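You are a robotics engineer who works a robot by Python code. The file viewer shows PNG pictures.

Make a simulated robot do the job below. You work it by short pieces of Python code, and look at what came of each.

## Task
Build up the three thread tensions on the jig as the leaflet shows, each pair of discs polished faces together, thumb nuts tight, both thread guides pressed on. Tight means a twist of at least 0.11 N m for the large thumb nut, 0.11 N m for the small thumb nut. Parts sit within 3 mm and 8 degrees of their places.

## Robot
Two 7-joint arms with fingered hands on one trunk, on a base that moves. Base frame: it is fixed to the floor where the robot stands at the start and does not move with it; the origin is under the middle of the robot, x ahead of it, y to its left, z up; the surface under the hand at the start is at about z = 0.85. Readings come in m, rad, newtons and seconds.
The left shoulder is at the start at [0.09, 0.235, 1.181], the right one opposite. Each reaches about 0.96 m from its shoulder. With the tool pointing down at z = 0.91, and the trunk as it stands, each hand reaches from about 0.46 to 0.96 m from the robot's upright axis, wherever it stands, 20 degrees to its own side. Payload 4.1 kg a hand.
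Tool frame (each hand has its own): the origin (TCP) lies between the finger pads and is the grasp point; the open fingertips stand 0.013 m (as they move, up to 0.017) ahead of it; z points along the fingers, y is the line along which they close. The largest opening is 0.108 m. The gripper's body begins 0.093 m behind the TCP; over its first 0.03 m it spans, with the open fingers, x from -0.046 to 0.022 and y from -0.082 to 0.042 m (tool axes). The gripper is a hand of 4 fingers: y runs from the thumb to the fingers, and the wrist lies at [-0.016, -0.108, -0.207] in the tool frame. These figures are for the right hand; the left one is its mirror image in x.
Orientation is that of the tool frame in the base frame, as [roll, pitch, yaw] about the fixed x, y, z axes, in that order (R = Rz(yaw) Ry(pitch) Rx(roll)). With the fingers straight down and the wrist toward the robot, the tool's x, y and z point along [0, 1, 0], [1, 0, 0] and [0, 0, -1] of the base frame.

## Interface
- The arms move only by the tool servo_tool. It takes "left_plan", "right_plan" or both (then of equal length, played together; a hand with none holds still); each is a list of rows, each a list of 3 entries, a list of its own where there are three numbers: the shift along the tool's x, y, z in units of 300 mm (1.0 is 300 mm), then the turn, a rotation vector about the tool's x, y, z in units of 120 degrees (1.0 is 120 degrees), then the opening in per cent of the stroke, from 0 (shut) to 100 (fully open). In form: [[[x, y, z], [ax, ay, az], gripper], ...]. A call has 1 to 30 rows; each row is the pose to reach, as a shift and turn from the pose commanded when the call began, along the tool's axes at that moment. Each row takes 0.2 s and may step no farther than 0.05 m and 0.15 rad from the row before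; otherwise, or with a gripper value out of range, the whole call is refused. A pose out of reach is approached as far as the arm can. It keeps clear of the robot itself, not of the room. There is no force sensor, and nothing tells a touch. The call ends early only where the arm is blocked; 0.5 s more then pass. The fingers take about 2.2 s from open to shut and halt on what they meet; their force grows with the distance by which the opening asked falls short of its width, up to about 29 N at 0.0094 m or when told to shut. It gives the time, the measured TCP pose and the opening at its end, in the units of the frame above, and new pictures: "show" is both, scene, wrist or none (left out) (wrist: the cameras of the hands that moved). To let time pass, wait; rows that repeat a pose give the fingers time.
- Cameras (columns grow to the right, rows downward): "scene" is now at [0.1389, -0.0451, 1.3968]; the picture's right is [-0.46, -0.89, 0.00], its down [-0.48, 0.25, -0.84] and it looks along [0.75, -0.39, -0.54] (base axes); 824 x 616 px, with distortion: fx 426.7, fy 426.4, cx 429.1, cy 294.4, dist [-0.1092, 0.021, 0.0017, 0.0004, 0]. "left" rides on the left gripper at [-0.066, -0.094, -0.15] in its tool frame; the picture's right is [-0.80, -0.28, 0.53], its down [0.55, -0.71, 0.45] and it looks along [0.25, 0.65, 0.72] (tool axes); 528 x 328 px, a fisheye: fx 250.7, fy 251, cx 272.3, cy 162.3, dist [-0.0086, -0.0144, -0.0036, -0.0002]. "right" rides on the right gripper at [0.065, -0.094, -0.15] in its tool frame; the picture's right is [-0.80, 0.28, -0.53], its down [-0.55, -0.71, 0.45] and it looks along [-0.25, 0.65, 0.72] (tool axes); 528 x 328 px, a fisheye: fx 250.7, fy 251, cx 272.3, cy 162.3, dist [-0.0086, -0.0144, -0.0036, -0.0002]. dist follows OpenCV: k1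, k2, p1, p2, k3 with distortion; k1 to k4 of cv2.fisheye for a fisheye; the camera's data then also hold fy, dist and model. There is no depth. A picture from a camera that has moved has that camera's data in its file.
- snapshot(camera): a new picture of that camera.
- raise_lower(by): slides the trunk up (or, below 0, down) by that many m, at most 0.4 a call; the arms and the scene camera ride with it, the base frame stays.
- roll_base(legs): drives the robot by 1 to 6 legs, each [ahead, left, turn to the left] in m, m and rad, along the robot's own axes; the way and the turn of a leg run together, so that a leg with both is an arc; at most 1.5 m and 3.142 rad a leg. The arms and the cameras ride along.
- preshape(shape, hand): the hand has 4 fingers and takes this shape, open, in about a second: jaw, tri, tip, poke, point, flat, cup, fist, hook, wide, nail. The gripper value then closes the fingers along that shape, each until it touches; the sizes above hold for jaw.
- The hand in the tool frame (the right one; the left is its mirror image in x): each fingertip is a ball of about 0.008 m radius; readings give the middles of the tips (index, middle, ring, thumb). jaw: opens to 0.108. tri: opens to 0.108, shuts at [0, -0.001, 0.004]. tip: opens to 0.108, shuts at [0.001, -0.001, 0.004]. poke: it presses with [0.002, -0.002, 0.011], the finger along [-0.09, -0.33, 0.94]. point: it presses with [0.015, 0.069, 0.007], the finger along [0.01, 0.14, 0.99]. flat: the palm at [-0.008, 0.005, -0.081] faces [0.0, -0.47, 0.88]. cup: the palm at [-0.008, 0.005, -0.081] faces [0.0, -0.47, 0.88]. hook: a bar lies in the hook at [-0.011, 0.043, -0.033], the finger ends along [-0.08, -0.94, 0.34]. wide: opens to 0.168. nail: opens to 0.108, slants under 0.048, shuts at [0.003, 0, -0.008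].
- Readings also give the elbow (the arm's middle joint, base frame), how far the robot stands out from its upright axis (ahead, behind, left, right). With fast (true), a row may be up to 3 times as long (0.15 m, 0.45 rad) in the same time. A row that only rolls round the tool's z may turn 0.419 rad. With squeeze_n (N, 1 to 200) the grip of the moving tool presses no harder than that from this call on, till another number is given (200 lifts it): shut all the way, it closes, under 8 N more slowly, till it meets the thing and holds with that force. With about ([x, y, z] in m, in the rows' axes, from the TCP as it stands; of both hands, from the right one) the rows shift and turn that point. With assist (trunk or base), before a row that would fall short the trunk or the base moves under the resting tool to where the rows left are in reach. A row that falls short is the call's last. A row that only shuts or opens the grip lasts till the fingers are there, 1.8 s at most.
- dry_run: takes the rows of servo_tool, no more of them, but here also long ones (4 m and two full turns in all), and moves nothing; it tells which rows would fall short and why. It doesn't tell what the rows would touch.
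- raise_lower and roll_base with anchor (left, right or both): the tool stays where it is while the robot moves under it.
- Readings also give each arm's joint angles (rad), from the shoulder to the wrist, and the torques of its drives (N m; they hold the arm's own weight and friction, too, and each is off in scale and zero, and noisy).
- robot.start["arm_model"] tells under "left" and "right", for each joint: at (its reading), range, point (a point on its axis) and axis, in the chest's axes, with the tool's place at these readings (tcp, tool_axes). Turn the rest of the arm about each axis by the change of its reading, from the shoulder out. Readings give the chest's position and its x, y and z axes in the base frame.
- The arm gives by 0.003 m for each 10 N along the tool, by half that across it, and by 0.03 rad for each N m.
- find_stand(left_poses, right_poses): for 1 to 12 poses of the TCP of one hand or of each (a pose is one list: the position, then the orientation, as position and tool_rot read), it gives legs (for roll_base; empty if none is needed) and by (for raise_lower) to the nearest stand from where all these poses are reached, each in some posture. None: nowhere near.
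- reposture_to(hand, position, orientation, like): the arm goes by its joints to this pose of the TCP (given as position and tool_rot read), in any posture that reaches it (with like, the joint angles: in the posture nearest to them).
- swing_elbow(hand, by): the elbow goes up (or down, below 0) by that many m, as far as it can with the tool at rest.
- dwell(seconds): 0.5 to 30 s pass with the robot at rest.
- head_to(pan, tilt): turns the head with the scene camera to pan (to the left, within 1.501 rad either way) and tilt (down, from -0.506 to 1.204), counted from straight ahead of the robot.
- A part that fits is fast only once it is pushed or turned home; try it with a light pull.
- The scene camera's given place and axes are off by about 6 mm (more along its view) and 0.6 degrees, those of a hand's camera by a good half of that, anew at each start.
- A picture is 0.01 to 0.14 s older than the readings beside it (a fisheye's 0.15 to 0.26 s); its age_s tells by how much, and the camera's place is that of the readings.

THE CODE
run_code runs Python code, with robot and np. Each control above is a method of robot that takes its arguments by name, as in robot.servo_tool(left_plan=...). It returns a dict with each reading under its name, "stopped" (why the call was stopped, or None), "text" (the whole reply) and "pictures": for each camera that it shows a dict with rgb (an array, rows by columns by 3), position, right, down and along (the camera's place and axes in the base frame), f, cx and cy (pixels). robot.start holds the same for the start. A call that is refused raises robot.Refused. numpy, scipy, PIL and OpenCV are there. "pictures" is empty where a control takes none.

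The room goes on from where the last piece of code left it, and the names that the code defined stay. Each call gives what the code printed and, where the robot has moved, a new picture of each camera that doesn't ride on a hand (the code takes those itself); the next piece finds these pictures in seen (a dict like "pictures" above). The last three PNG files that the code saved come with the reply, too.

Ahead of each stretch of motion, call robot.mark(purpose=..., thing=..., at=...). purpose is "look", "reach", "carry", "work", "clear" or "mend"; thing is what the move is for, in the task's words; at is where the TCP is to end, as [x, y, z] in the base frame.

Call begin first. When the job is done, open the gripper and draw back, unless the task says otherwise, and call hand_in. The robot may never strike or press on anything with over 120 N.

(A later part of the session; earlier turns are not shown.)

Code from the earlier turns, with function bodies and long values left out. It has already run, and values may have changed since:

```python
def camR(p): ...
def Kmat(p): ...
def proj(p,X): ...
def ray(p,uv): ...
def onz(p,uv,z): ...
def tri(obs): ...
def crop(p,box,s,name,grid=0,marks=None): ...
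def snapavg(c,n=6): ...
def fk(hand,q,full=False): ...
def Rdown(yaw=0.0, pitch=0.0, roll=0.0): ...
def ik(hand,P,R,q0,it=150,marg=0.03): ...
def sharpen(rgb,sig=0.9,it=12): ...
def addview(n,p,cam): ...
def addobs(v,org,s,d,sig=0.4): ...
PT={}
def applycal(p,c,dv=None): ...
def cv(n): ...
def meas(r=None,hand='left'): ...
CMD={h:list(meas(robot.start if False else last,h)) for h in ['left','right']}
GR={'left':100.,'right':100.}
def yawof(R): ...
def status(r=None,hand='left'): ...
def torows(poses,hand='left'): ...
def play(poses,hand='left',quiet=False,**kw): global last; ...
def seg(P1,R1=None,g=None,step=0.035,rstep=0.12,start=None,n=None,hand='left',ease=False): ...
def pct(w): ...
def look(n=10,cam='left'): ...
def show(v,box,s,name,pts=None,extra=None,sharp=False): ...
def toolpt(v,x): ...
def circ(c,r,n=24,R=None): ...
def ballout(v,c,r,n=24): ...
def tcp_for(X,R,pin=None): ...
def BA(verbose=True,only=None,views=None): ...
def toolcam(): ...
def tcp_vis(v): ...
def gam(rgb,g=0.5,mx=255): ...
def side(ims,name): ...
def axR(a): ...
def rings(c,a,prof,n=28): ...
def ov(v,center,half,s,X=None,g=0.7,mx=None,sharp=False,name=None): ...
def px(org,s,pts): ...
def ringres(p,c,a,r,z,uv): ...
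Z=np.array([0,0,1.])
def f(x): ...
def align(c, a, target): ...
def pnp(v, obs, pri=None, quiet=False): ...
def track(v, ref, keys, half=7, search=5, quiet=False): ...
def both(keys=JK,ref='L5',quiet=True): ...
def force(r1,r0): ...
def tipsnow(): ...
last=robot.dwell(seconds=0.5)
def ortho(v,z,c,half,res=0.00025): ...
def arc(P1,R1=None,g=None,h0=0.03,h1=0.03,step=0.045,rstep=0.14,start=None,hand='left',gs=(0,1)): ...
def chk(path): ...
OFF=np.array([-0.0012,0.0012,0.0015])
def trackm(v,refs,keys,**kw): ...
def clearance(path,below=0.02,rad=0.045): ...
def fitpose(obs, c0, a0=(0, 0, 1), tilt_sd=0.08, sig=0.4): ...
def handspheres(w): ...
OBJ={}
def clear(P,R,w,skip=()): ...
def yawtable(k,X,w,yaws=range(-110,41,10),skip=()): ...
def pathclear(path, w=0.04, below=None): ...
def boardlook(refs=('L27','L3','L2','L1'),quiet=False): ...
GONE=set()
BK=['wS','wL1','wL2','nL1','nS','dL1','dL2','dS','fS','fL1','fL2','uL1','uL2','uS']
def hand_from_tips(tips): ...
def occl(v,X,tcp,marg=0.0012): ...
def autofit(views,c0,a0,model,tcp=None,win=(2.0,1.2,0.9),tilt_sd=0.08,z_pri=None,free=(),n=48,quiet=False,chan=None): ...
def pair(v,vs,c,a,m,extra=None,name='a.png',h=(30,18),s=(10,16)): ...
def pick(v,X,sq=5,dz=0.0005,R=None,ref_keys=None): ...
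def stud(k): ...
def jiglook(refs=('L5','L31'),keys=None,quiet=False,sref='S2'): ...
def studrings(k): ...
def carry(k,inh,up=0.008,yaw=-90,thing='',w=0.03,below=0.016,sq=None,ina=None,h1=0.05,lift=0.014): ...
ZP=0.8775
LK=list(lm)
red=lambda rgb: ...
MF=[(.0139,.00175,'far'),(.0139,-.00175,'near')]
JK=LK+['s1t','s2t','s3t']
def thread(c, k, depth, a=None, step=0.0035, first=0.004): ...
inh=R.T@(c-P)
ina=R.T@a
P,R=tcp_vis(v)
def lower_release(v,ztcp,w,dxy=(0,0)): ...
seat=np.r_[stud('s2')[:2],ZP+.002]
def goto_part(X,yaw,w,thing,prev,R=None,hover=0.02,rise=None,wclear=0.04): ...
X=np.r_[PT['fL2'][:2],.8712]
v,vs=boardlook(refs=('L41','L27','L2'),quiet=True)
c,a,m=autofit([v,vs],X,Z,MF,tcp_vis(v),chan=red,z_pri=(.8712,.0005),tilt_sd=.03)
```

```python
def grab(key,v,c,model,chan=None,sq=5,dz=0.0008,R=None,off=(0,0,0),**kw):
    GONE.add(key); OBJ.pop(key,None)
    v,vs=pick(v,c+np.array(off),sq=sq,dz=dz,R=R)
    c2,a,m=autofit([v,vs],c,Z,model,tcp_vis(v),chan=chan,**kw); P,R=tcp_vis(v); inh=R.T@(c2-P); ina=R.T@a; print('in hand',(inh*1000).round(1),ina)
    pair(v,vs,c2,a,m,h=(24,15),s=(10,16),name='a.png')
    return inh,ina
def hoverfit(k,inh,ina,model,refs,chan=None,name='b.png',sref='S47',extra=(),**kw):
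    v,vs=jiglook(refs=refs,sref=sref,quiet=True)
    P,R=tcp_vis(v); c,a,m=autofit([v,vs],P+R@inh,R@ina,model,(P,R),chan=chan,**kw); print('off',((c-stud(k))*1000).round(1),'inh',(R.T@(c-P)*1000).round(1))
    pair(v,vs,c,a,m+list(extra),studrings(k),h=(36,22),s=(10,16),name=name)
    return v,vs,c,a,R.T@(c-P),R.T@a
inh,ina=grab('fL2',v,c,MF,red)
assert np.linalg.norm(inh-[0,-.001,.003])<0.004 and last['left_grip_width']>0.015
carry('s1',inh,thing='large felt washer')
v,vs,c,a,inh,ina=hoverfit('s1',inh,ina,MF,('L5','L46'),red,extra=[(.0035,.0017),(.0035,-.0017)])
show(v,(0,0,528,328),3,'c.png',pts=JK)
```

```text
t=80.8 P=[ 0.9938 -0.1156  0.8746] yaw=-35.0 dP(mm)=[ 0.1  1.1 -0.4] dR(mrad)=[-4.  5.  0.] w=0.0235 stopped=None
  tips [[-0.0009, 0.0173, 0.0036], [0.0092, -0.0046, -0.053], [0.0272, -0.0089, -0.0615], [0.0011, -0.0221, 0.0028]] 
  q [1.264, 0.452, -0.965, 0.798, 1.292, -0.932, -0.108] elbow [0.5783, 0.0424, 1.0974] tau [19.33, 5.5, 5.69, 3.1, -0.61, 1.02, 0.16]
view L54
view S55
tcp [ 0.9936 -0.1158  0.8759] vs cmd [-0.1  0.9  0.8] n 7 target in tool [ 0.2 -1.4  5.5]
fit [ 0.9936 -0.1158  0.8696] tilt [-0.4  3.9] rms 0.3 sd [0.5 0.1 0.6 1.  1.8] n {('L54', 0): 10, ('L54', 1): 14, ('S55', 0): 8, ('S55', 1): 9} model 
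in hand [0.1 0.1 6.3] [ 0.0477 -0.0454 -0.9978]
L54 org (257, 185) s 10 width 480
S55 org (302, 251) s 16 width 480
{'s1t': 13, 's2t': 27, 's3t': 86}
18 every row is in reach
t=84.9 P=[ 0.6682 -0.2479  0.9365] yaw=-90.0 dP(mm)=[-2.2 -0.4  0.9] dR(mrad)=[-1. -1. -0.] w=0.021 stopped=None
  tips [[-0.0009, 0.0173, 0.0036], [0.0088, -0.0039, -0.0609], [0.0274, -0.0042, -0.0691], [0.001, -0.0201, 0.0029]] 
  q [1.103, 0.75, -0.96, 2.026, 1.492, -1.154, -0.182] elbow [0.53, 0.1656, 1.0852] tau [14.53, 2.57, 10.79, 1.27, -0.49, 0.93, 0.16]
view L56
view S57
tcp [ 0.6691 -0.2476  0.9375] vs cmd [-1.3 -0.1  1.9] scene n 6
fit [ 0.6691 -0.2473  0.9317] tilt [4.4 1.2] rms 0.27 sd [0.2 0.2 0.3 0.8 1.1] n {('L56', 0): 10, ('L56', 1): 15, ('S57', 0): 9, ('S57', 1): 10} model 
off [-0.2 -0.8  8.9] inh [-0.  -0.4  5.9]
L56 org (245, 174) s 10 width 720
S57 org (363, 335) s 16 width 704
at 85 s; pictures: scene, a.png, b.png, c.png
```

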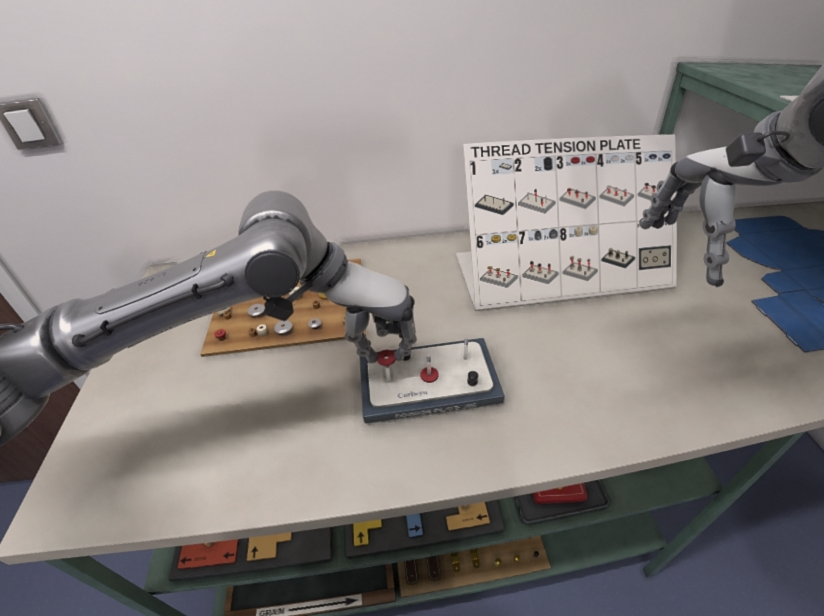

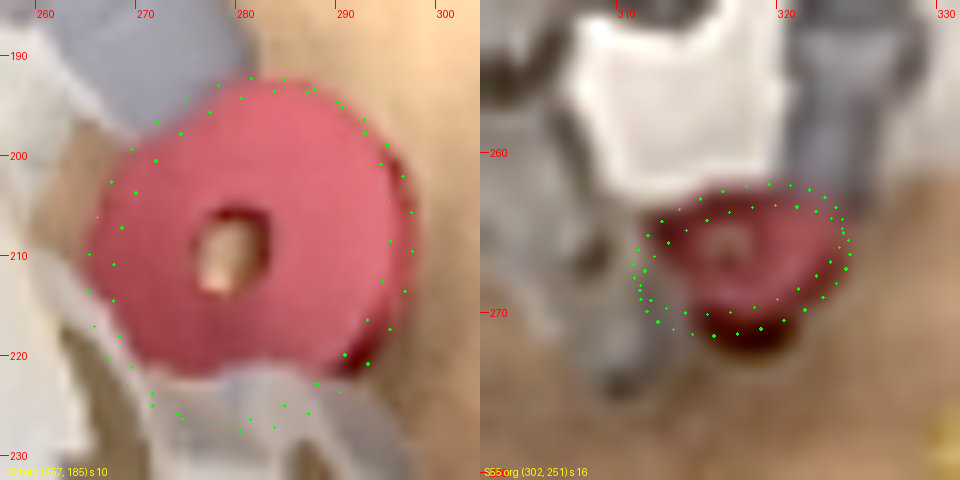

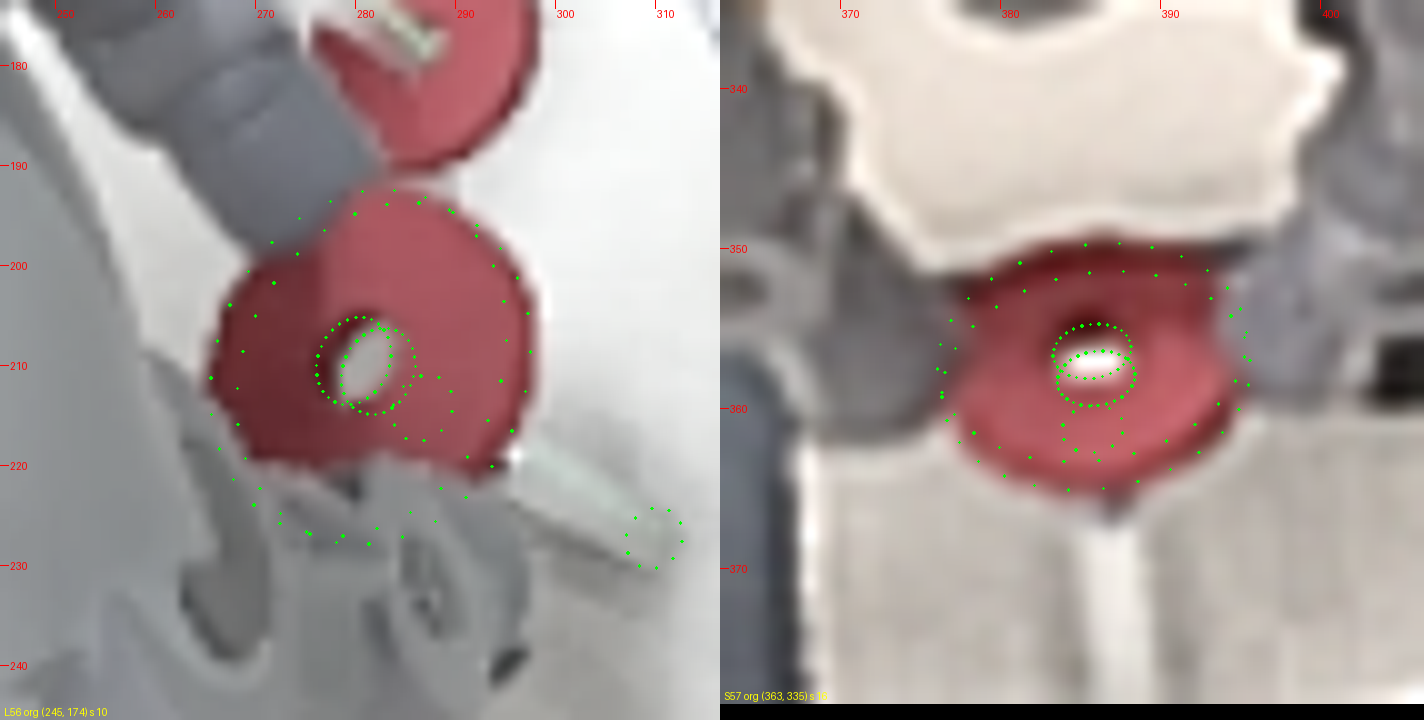

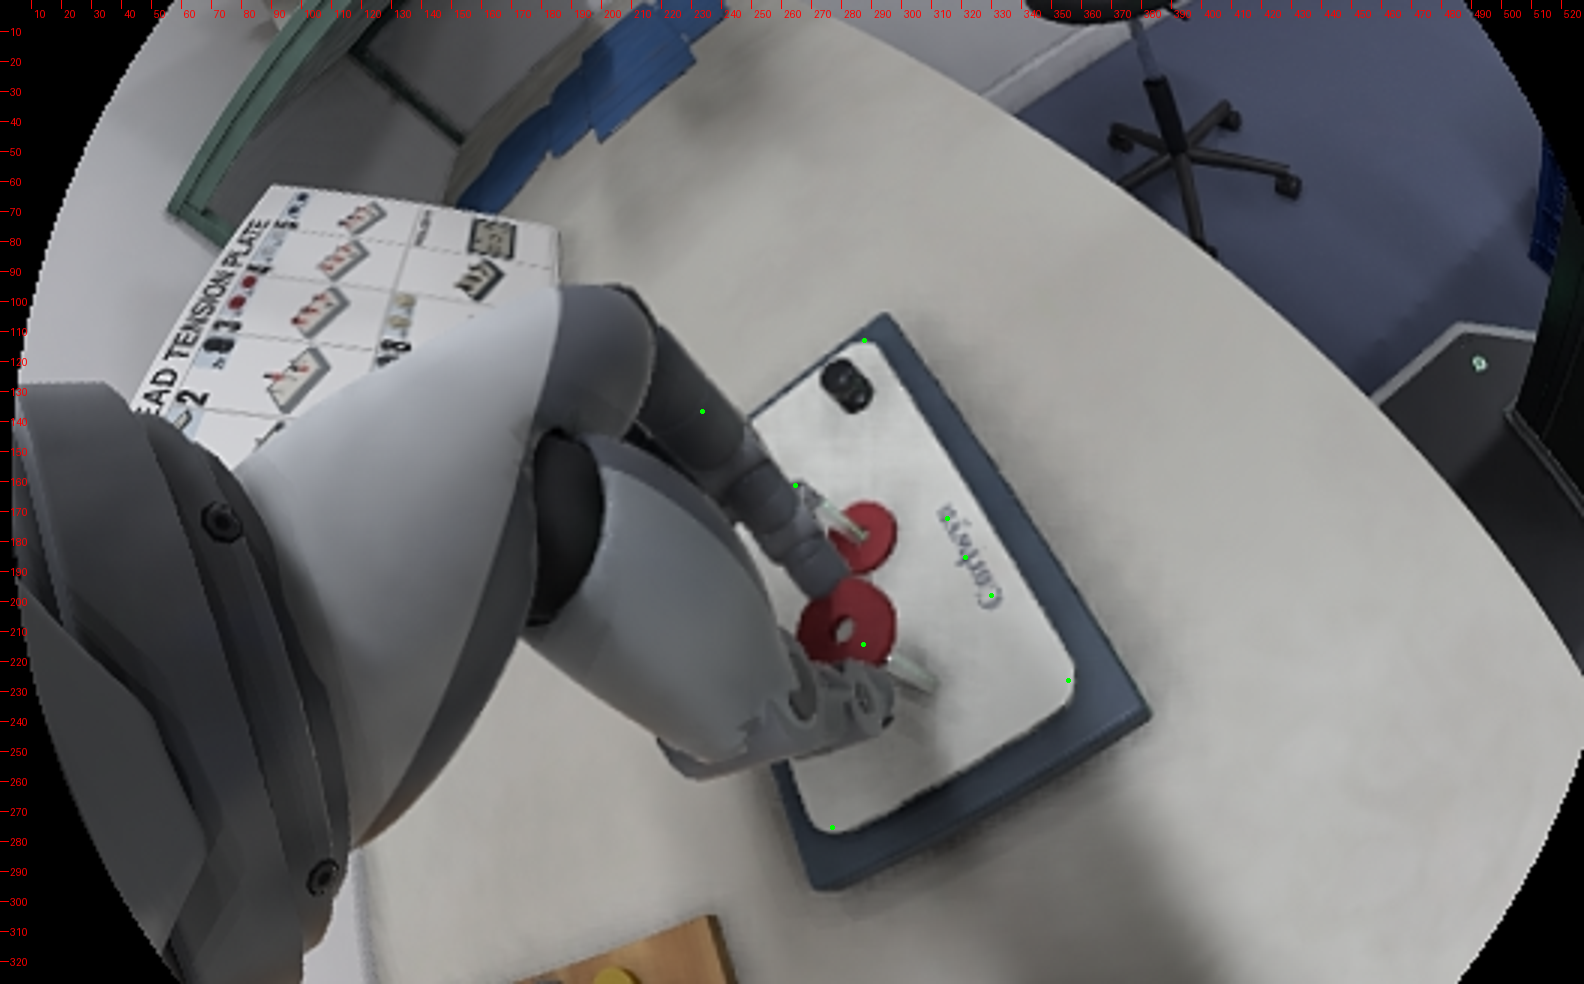

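```python
def place(k,c,inh,ina,model,chan,ztcp,w,seatz,ref,thing,a=None,depth=0.006,**kw):
    robot.mark(purpose='carry',thing=thing,at=[*stud(k)[:2],ztcp])
    play(thread(c,k,depth,a))
    v,vs=jiglook(refs=(ref,),sref='S47',quiet=True)
    P,R=tcp_vis(v); c2,a2,m=autofit([v,vs],P+R@inh,R@ina,model,(P,R),chan=chan,**kw); off=c2-stud(k); d=R.T@(c2-P)-inh
    print('off',(off*1000).round(1),'moved in hand',(d*1000).round(1),'tilt change',np.degrees(np.arccos(min(1,a2@(R@ina)))).round(1))
    pair(v,vs,c2,a2,m,studrings(k),h=(26,16),s=(10,16),name='a.png')
    assert off[2]<-0.003 and np.linalg.norm(d)<0.0028 and np.hypot(*off[:2])<0.002,'not threaded'
    lower_release(v,ztcp,w,-off[:2]*0.5)
    v,vs=jiglook(refs=(v,),sref='S47',quiet=True)
    seat=np.r_[stud(k)[:2],seatz]
    c3,a3,m=autofit([v,vs],seat,Z,model,tcp_vis(v),chan=chan,win=(3,2,1)); print('seat off',((c3-seat)*1000).round(1))
    pair(v,vs,c3,a3,m,None,h=(26,16),s=(10,16),name='b.png')
    return v,vs,c3
REF={'s1':v,'s2':'L46'}
v,vs,c3=place('s1',c,inh,ina,MF,red,0.892,0.040,ZP+.002,v,'large felt washer')
```

```text
t=86.4 P=[ 0.67   -0.2466  0.9208] yaw=-90.0 dP(mm)=[-0.7  0.1  0. ] dR(mrad)=[-1. -1. -0.] w=0.0212 stopped=None
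  tips [[0.0003, 0.0166, 0.0047], [0.0088, -0.0039, -0.0609], [0.0274, -0.0042, -0.0691], [0.0005, -0.0198, 0.0024]] 
  q [1.08, 0.747, -0.972, 2.023, 1.47, -1.14, -0.195] elbow [0.5272, 0.1667, 1.074] tau [14.55, 4.21, 10.13, 2.63, -0.28, 0.66, 0.29]
view L58
view S59
tcp [ 0.6688 -0.2468  0.9229] vs cmd [-1.8 -0.1  2.1] scene n 6
fit [ 0.669  -0.2464  0.9178] tilt [4.5 0.7] rms 0.21 sd [0.1 0.2 0.3 0.7 1.1] n {('L58', 0): 10, ('L58', 1): 14, ('S59', 0): 9, ('S59', 1): 10} model 
off [-0.3  0.  -5. ] moved in hand [ 0.2 -0.1 -0.8] tilt change 0.5
L58 org (254, 184) s 10 width 520
S59 org (370, 347) s 16 width 512
t=89.3 P=[ 0.6697 -0.2464  0.8895] yaw=-90.0 dP(mm)=[-1.1  0.3 -0.4] dR(mrad)=[-1. -1. -0.] w=0.0417 stopped=None
  tips [[-0.0012, 0.0271, 0.0039], [0.0091, -0.0046, -0.0512], [0.0268, -0.008, -0.06], [0.0016, -0.028, 0.0031]] 
  q [1.037, 0.731, -1.004, 2.0, 1.424, -1.11, -0.223] elbow [0.5238, 0.1664, 1.0584] tau [14.66, 3.5, 10.21, 1.88, -0.45, 0.93, 0.22]
view L60
view S61
tcp [ 0.6695 -0.2462  0.892 ] vs cmd [-1.3  0.5  2.1] scene n 7
fit [ 0.67   -0.2471  0.8795] tilt [ 5.3 -2.3] rms 0.38 sd [0.1 0.2 0.3 0.8 0.7] n {('L60', 0): 23, ('L60', 1): 24, ('S61', 0): 13, ('S61', 1): 14} model 
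seat off [ 0.8 -0.7  0. ]
L60 org (258, 185) s 10 width 520
S61 org (372, 363) s 16 width 512
at 89 s; pictures: scene, a.png, b.png
```

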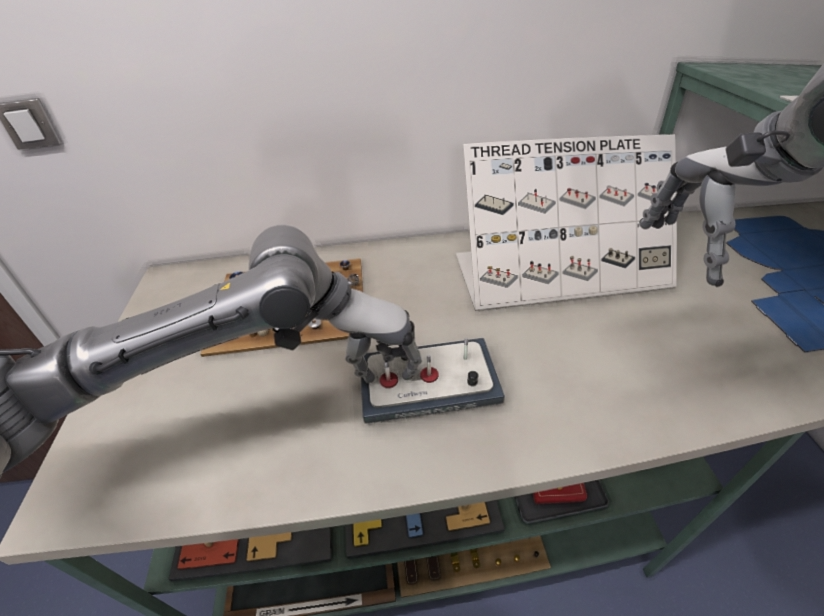

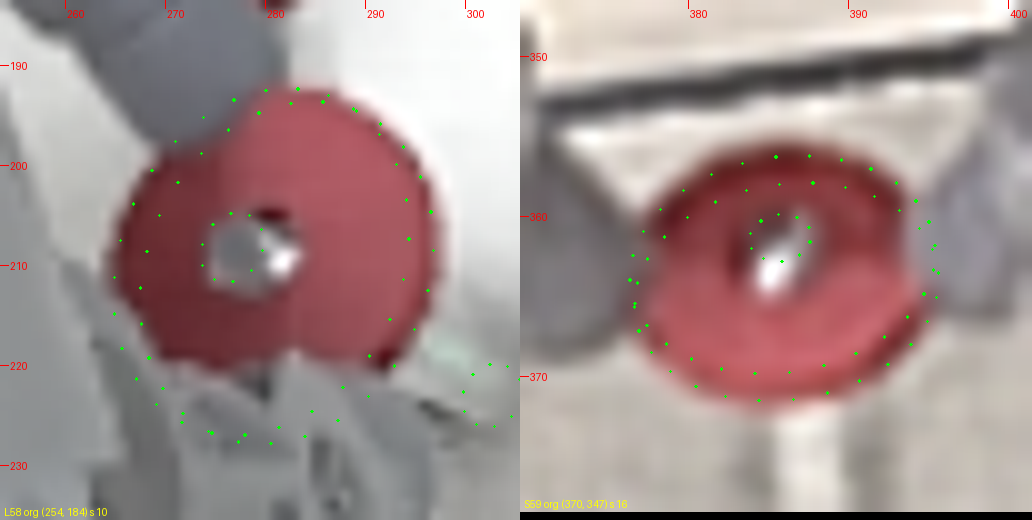

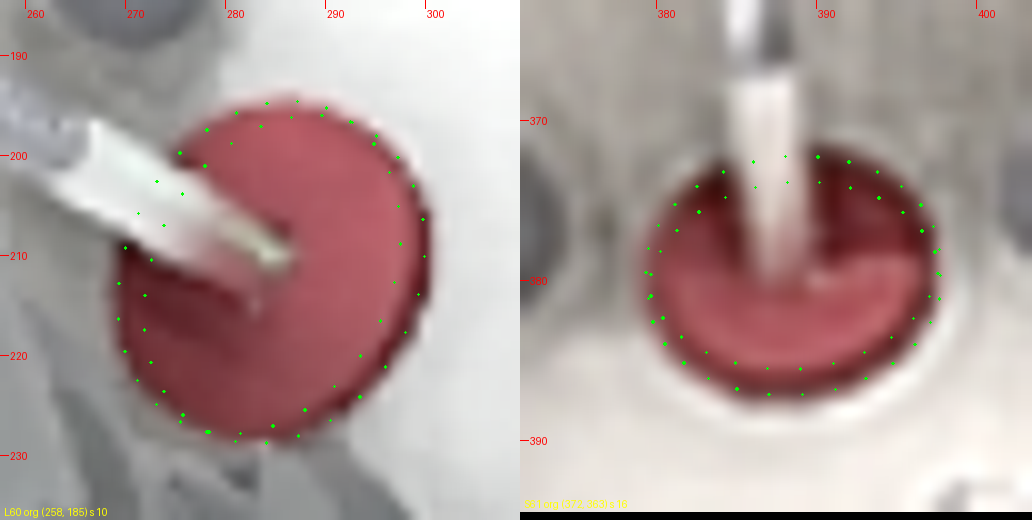

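```python
def pick(v,X,sq=5,dz=0.0,R=None,zoff=0.0009):
    P,Rv=tcp_vis(v); Rc=CMD['left'][1]
    if R is not None: Rv=R@Rc.T@Rv
    R=Rc if R is None else R
    o=P-CMD['left'][0]; o[2]=zoff
    T=tcp_for(X,Rv)-o+[0,0,dz]
    play(seg(T,R,n=4,ease=True)+[(T,R,0)],squeeze_n=sq)
    v2=look(12); o=trackm(v2,[v],[k for k in BK if k not in GONE]); pnp(v2,o,pri=np.r_[[.0015]*3,[.002]*3],quiet=True)
    vs=look(2,'scene'); pnp(vs,track(vs,'S2',[k for k in BK if k not in GONE],5,3),quiet=True)
    P,R=tcp_vis(v2); print('tcp',P,'vs cmd',((P-CMD['left'][0])*1000).round(1),'n',len(o),'target in tool',(R.T@(X-P)*1000).round(1)); return v2,vs
X=np.r_[PT['fS'][:2],.8712]
goto_part(X,-85,.034,'small felt washer','s1')
v,vs=boardlook(refs=('L41','L27'),quiet=True)
MFS=[(.010,.00175,'far'),(.010,-.00175,'near')]
c,a,m=autofit([v,vs],X,Z,MFS,tcp_vis(v),chan=red,z_pri=(.871,.0005),tilt_sd=.03,free=[(0,0),(1,0)]); print('vs map',((c-X)*1000).round(1))
pair(v,vs,c,a,m,h=(24,15),s=(10,16))
show(v,(0,0,528,328),3,'b.png',pts=[])
```

```text
{'s1t': 11, 's2t': 14, 's3t': 78}
17 every row is in reach
t=93.2 P=[0.8173 0.0462 0.8935] yaw=-85.0 dP(mm)=[-1.7  1.1 -0.2] dR(mrad)=[-4.  3. -0.] w=0.0344 stopped=None
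  tips [[0.0003, 0.0251, 0.0049], [0.0091, -0.0046, -0.0512], [0.0268, -0.008, -0.06], [0.0013, -0.0247, 0.0033]] 
  q [1.002, 0.944, -0.759, 1.335, 1.834, -1.363, -1.018] elbow [0.4849, 0.2333, 1.0933] tau [16.64, 9.24, 9.95, 2.39, 0.04, 0.52, 0.13]
view L62
view S63
tcp [0.8178 0.044  0.8935] vs cmd [-1.2 -1.  -0.2]
fit [0.8173 0.046  0.8733] tilt [-4.8 -0.7] rms 0.29 sd [0.1 0.1 0.3 2.2 1.3] n {('L62', 0): 20, ('L62', 1): 12, ('S63', 0): 12, ('S63', 1): 11} model [[9.4, 1.8], [9.4, -1.8]]
vs map [-1.  -1.1  2.1]
L62 org (266, 192) s 10 width 480
S63 org (205, 317) s 16 width 480
at 93 s; pictures: scene, a.png, b.png
```

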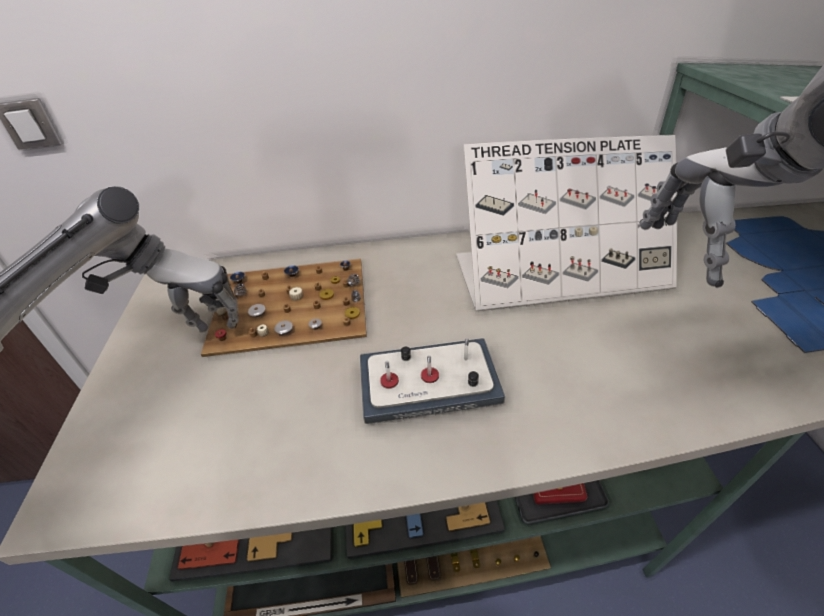

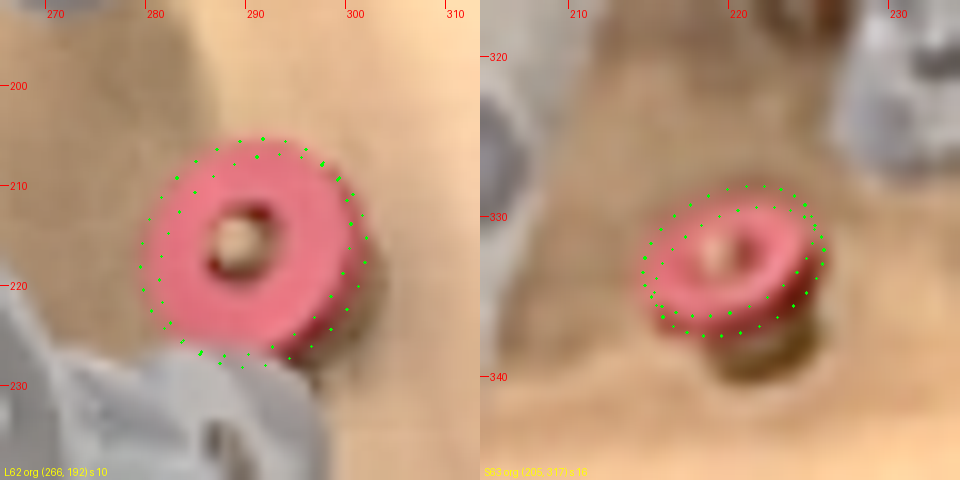

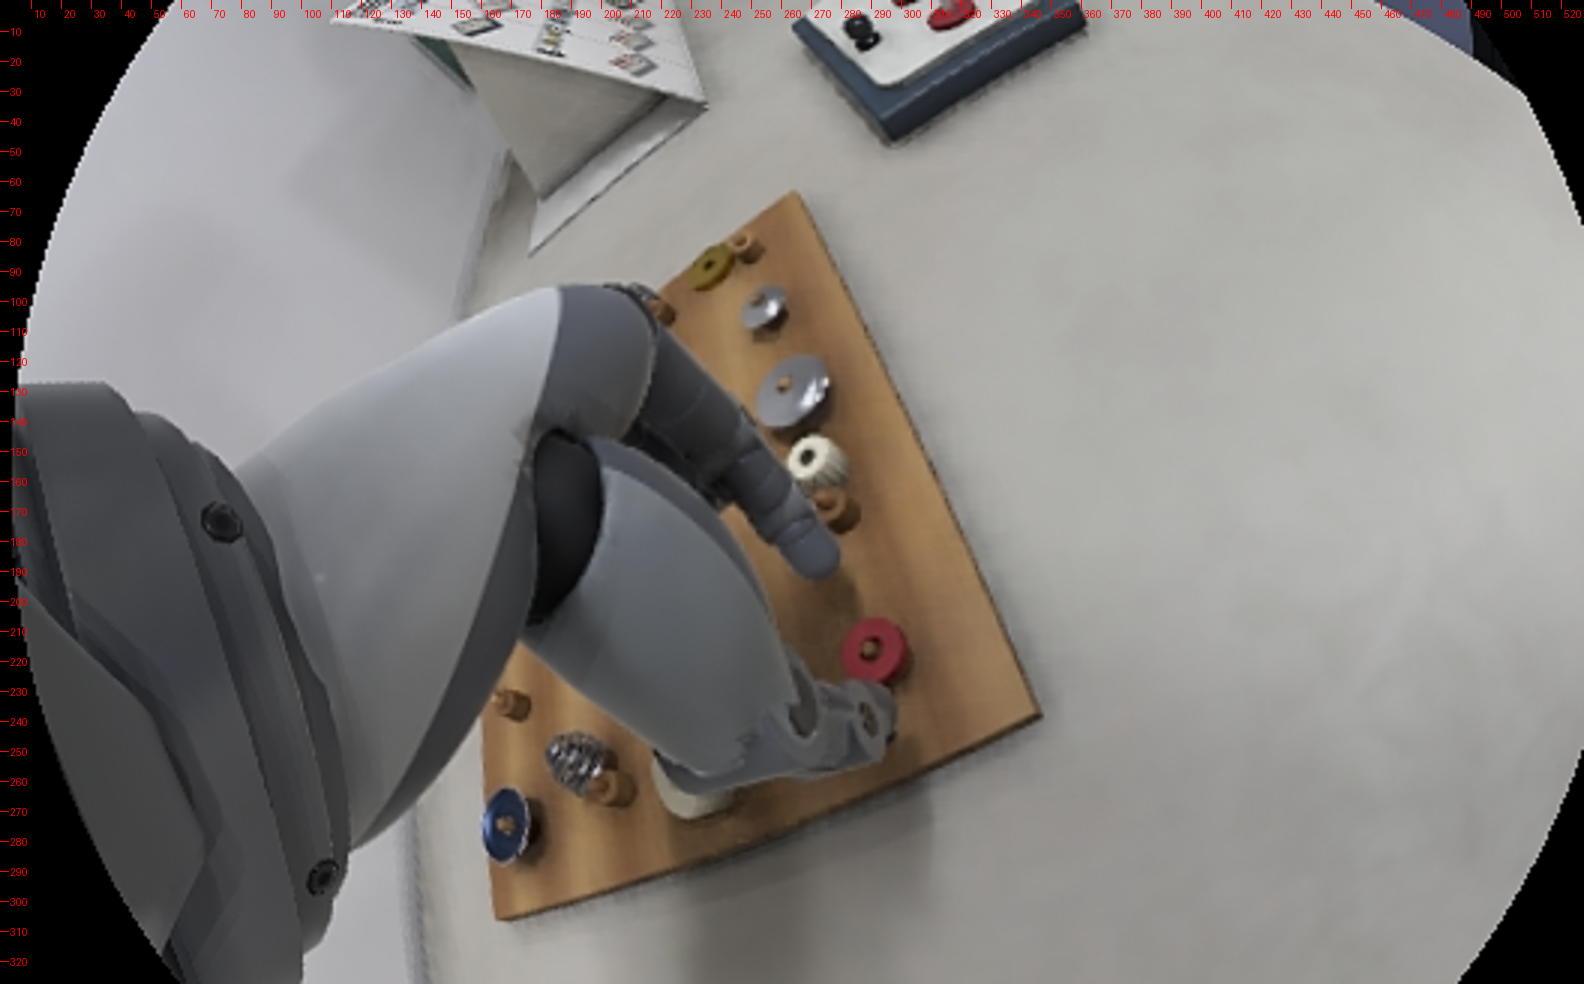

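```python
MFS=[(.0095,.00175,'far'),(.0095,-.00175,'near')]
o=trackm(v,['L41','L27'],[k for k in BK if k not in GONE]); print({k:(u-proj(cv(v),PT[k])[0]).round(1) for k,u in o.items()})
cs,_,_=autofit(['S63','S2'],X,Z,MFS,None,chan=red,z_pri=(.871,.0001),tilt_sd=.01)
ch,_,_=autofit([v],c,Z,MFS,tcp_vis(v),chan=red,z_pri=(.871,.0001),tilt_sd=.01)
PT['_']=cs; o['_']=proj(cv(v),ch)[0]; o.pop('fS',None)
pnp(v,o,pri=np.r_[[.0015]*3,[.002]*3]); P,R=tcp_vis(v); print(P,(P-CMD['left'][0])*1000)
ch,_,_=autofit([v],ch,Z,MFS,tcp_vis(v),chan=red,z_pri=(.871,.0001),tilt_sd=.01); print(R.T@(ch-P))
```

```text
{'wL2': array([ 0.7, -0. ]), 'nS': array([-0.4, -1.2]), 'dL2': array([2.9, 0.1])}
fit [0.8183 0.0474 0.871 ] tilt [-0.1 -0.1] rms 0.22 sd [0.2 0.2 0.1 0.6 0.6] n {('S63', 0): 10, ('S63', 1): 11, ('S2', 0): 12, ('S2', 1): 11} model 
fit [0.8183 0.0448 0.871 ] tilt [-0.4  0.1] rms 0.22 sd [0.1 0.1 0.1 0.7 0.6] n {('L62', 0): 19, ('L62', 1): 14} model 
L62 dv [ 0.4  2.6  2.1 -0.8 -0.4  1.1] res {'wL2': [-0.2, 0.1], 'nS': [0.4, 0.1], 'dL2': [-2.7, -0.6], '_': [0.1, 0.1]}
[0.8167 0.0479 0.8964] [-2.2994  2.8693  2.6832]
fit [0.8183 0.0472 0.871 ] tilt [-1.   0.5] rms 0.3 sd [0.1 0.1 0.1 1.4 0.8] n {('L62', 0): 19, ('L62', 1): 14} model 
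[0.0016 0.0008 0.0254]
at 93 s; pictures: none, as the robot has not moved
```

```python
P,R=tcp_vis(v); c=P+R@np.array([0.0011,0.0,0.0254]); c[2]=.871
inh,ina=grab('fS',v,c,MFS,red,dz=-0.0005,z_pri=(.871,.0007),tilt_sd=.04)
assert np.linalg.norm(inh-[0,-.001,.004])<0.0045 and last['left_grip_width']>0.008
carry('s3',inh,thing='small felt washer',h1=0.07)
v,vs,c,a,inh,ina=hoverfit('s3',inh,ina,MFS,('L31','L46'),red,extra=[(.003,.0017),(.003,-.0017)],tilt_sd=.04)
show(v,(200,100,460,328),5,'c.png',pts=JK+['s2b','s3b'])
```

```text
t=95.8 P=[0.8162 0.0442 0.8736] yaw=-85.0 dP(mm)=[-3.4 -0.  -0. ] dR(mrad)=[-4.  3. -0.] w=0.0149 stopped=None
  tips [[-0.0012, 0.0134, 0.004], [0.0096, -0.0028, -0.0568], [0.0272, -0.0069, -0.064], [-0.0001, -0.0172, 0.003]] 
  q [0.995, 0.939, -0.794, 1.325, 1.843, -1.328, -1.04] elbow [0.4859, 0.234, 1.0913] tau [16.29, 8.91, 9.52, 1.67, 0.02, 0.47, 0.16]
view L64
view S65
tcp [0.8167 0.0465 0.8761] vs cmd [-2.9  2.3  2.5] n 5 target in tool [ 1.2 -1.3  5.1]
fit [0.8183 0.0473 0.8721] tilt [-0.2 -0.3] rms 0.27 sd [0.3 0.4 0.4 1.5 2. ] n {('L64', 0): 8, ('L64', 1): 2, ('S65', 0): 7, ('S65', 1): 5} model 
in hand [ 1.7 -0.7  4. ] [-0.0061  0.0106 -0.9999]
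L64 org (254, 186) s 10 width 480
S65 org (204, 316) s 16 width 480
{'s1t': 58, 's2t': 33, 's3t': 11}
22 every row is in reach
t=100.8 P=[ 0.6944 -0.3713  0.935 ] yaw=-90.1 dP(mm)=[-2.5  0.   1.7] dR(mrad)=[-2.  4. -2.] w=0.0142 stopped=None
  tips [[-0.0014, 0.0146, 0.0051], [0.0091, -0.0031, -0.0574], [0.0285, -0.008, -0.0662], [-0.0001, -0.0172, 0.003]] 
  q [1.243, 0.466, -1.052, 1.756, 1.424, -1.122, -0.134] elbow [0.5731, 0.0545, 1.0918] tau [16.3, 1.39, 11.74, 1.62, -0.56, 0.91, 0.15]
view L66
view S67
tcp [ 0.6946 -0.3716  0.9361] vs cmd [-2.3 -0.2  2.7] scene n 6
fit [ 0.6972 -0.37    0.9337] tilt [ 9.6 -0.4] rms 0.42 sd [0.2 0.3 0.4 1.3 1.5] n {('L66', 0): 12, ('L66', 1): 6, ('S67', 0): 9, ('S67', 1): 6} model 
off [-0.2 -0.5 10.9] inh [ 2.6 -1.6  2.3]
L66 org (240, 175) s 10 width 720
S67 org (444, 312) s 16 width 704
at 101 s; pictures: scene, a.png, b.png, c.png
```

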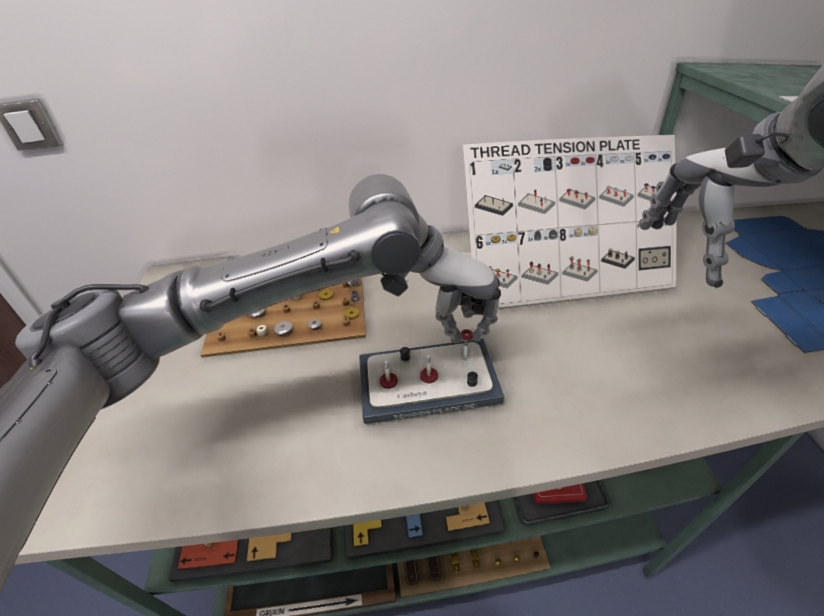

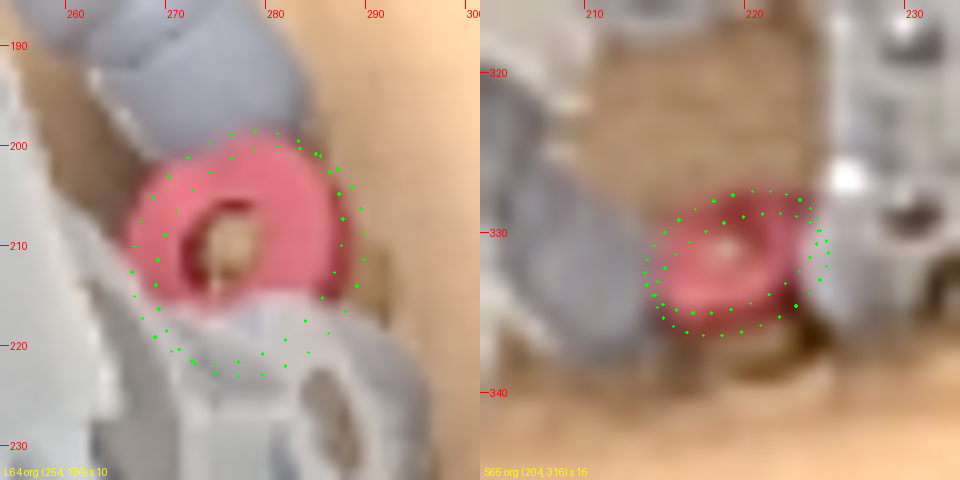

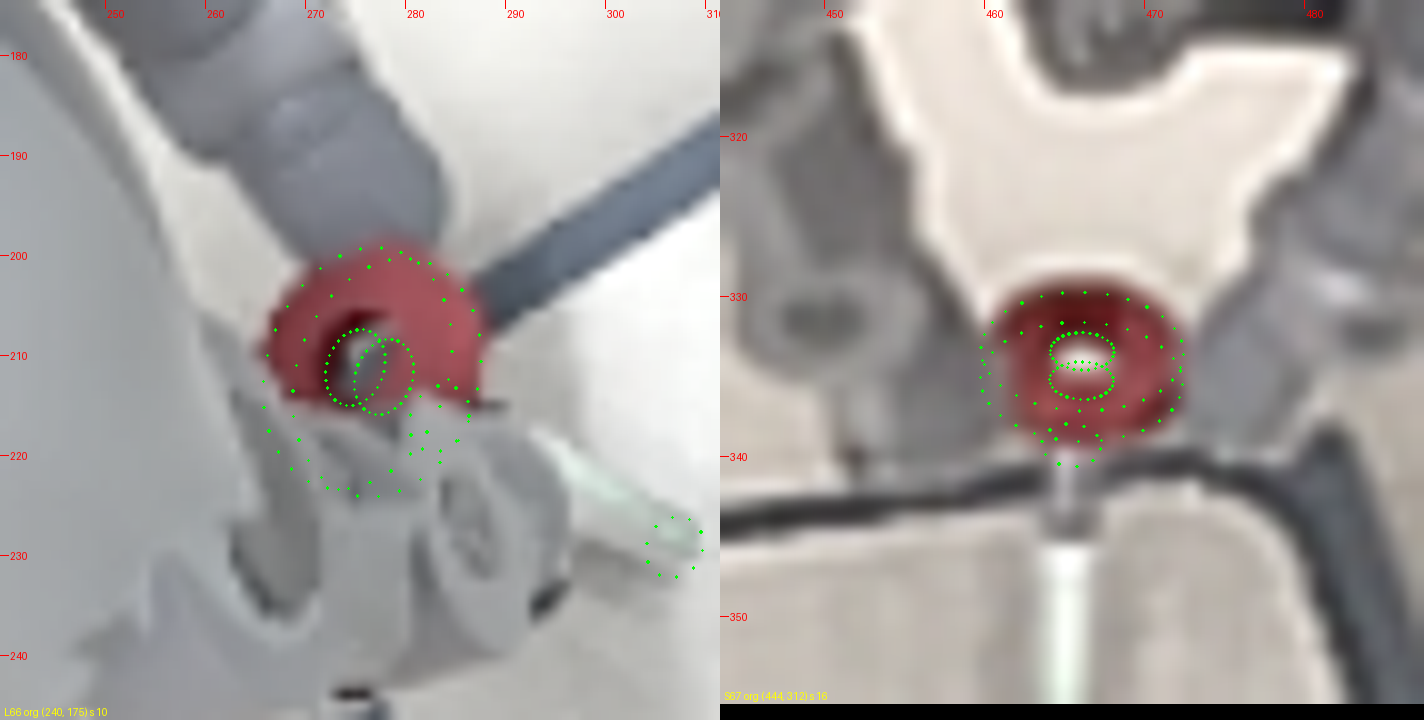

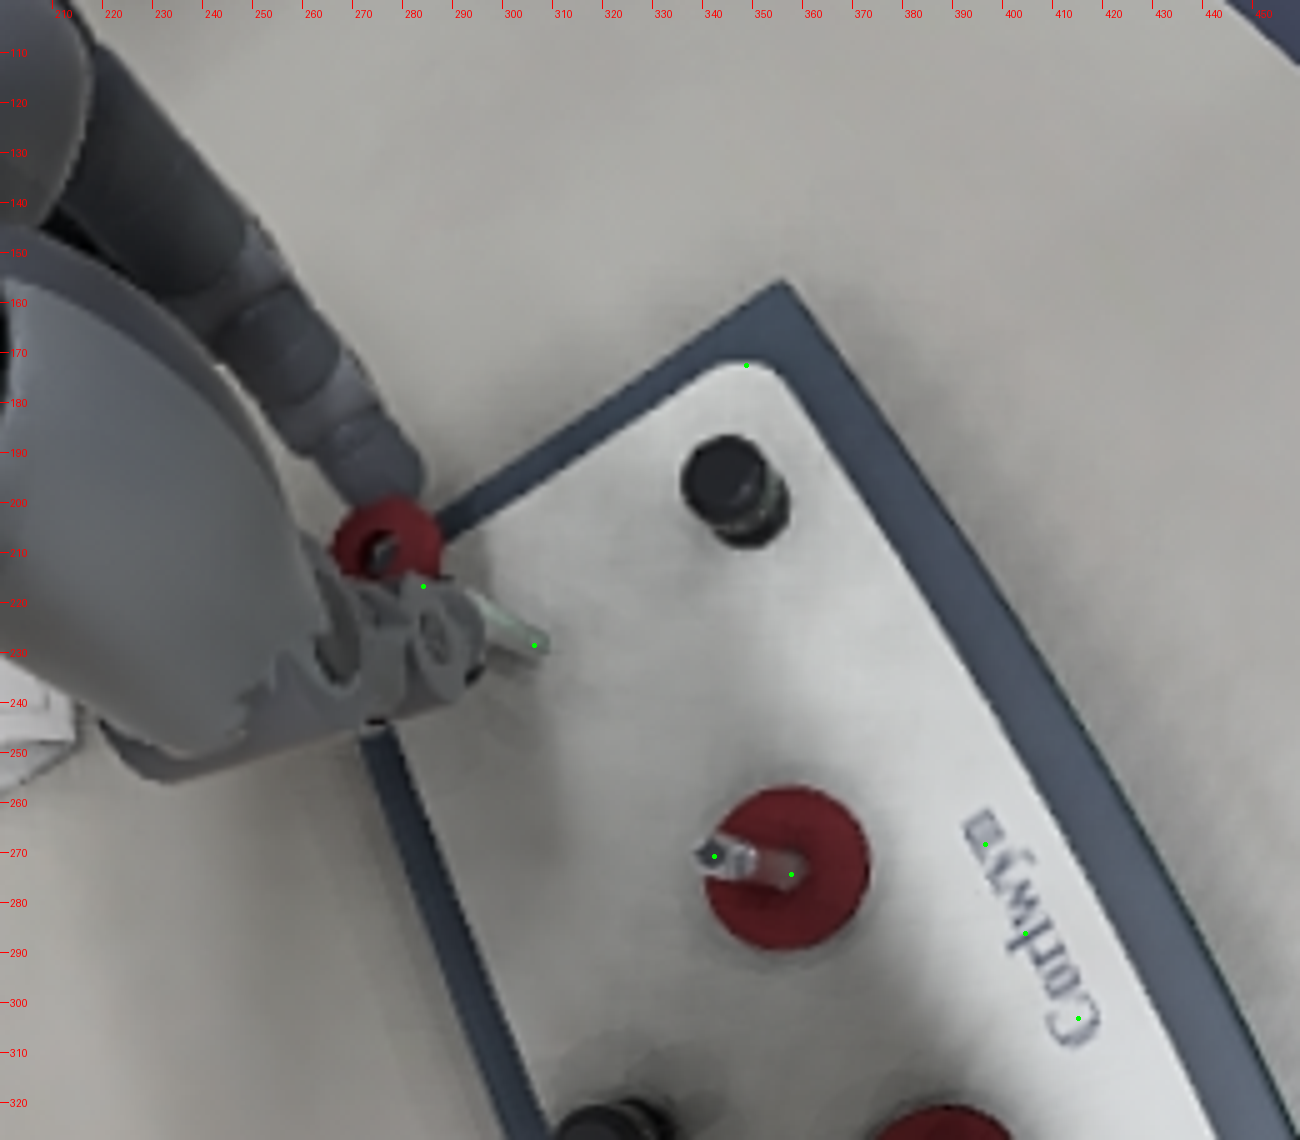

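```python
REF['s3']=v
h,e=tri([(cv(v),px((240,175),10,(366,352))),(cv(vs),px((444,312),16,(362,358)))]); print(h,e,(h-stud('s3'))*1000)
ax=np.array([np.r_[stud('s3')[:2],z] for z in np.arange(.878,.924,.004)])
side([ov(v,(298,222),16,22,np.r_[ax,studrings('s3')],g=1.3),ov('L5',(274,124),16,22,np.r_[ax,studrings('s3')],g=1.3),ov(vs,(465,346),(8,16),22,np.r_[ax,studrings('s3')],g=1.3)],'a.png')
```

```text
[ 0.6954 -0.3696  0.9368] [array([0.21, 0.12]), array([ 0.07, -0.1 ])] [-1.9398 -0.1748 13.9662]
L66 org (282, 206) s 22 width 704
L5 org (258, 108) s 22 width 704
S67 org (457, 330) s 22 width 352
at 101 s; pictures: a.png
```

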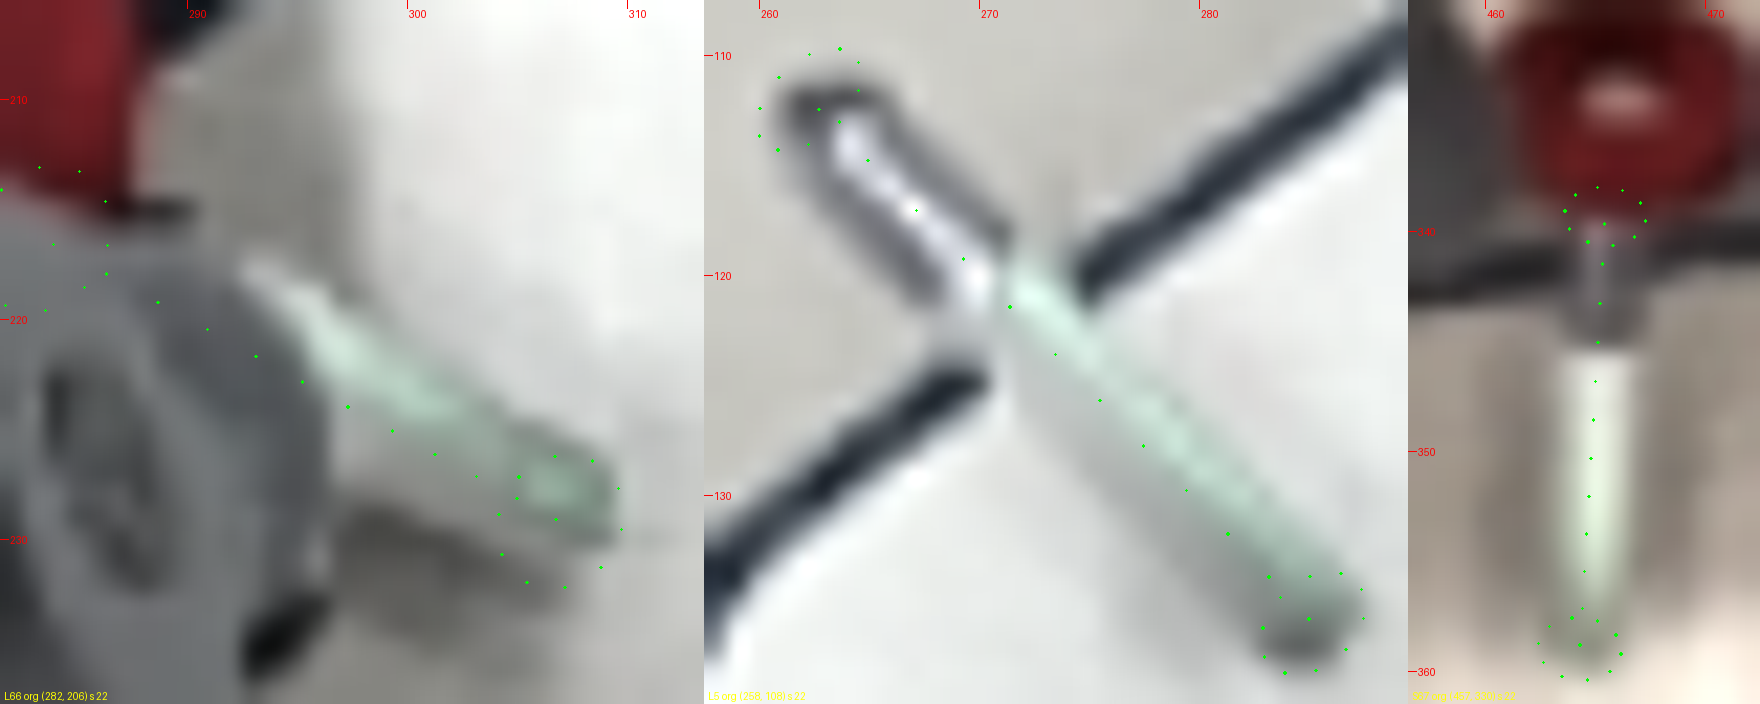

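```python
P,R=CMD['left']; T=P+[0.0005,0.0005,-0.007]
play([(P*0.4+T*0.6,R,0),(T,R,0),(T,R,0)])
lum=None
v,vs,c,a,inh,ina=hoverfit('s3',inh,np.array([0,0,-1.]),[(.0098,.00175,'far'),(.0098,-.00175,'near')],('L66',),None,extra=[(.003,.0017),(.003,-.0017)],tilt_sd=.02)
side([ov(v,(278,210),14,24,None,g=0.6),ov(vs,c,10,33,None,g=0.6,sharp=True)],'a.png')
```

```text
t=101.9 P=[ 0.6954 -0.3718  0.9264] yaw=-90.1 dP(mm)=[-2.  -1.   0.1] dR(mrad)=[-2.  4. -2.] w=0.0134 stopped=None
  tips [[-0.0014, 0.0146, 0.0051], [0.0091, -0.0031, -0.0574], [0.0285, -0.008, -0.0662], [-0.0001, -0.0172, 0.003]] 
  q [1.232, 0.463, -1.059, 1.751, 1.415, -1.115, -0.141] elbow [0.5726, 0.0502, 1.0885] tau [15.94, 2.9, 11.24, 1.88, -0.52, 0.93, 0.13]
view L68
view S69
tcp [ 0.6954 -0.3712  0.9296] vs cmd [-2.  -0.3  3.3] scene n 6
fit [ 0.6989 -0.3715  0.925 ] tilt [ 3.3 -0.6] rms 0.3 sd [0.2 0.3 0.4 1.5 1.2] n {('L68', 0): 6, ('L68', 1): 9, ('S69', 0): 9, ('S69', 1): 4} model 
off [ 1.5 -2.   2.2] inh [3.6 0.3 4.5]
L68 org (240, 175) s 10 width 720
S69 org (444, 315) s 16 width 704
L68 org (264, 196) s 24 width 672
S69 org (456, 327) s 33 width 660
at 102 s; pictures: scene, b.png, a.png
```

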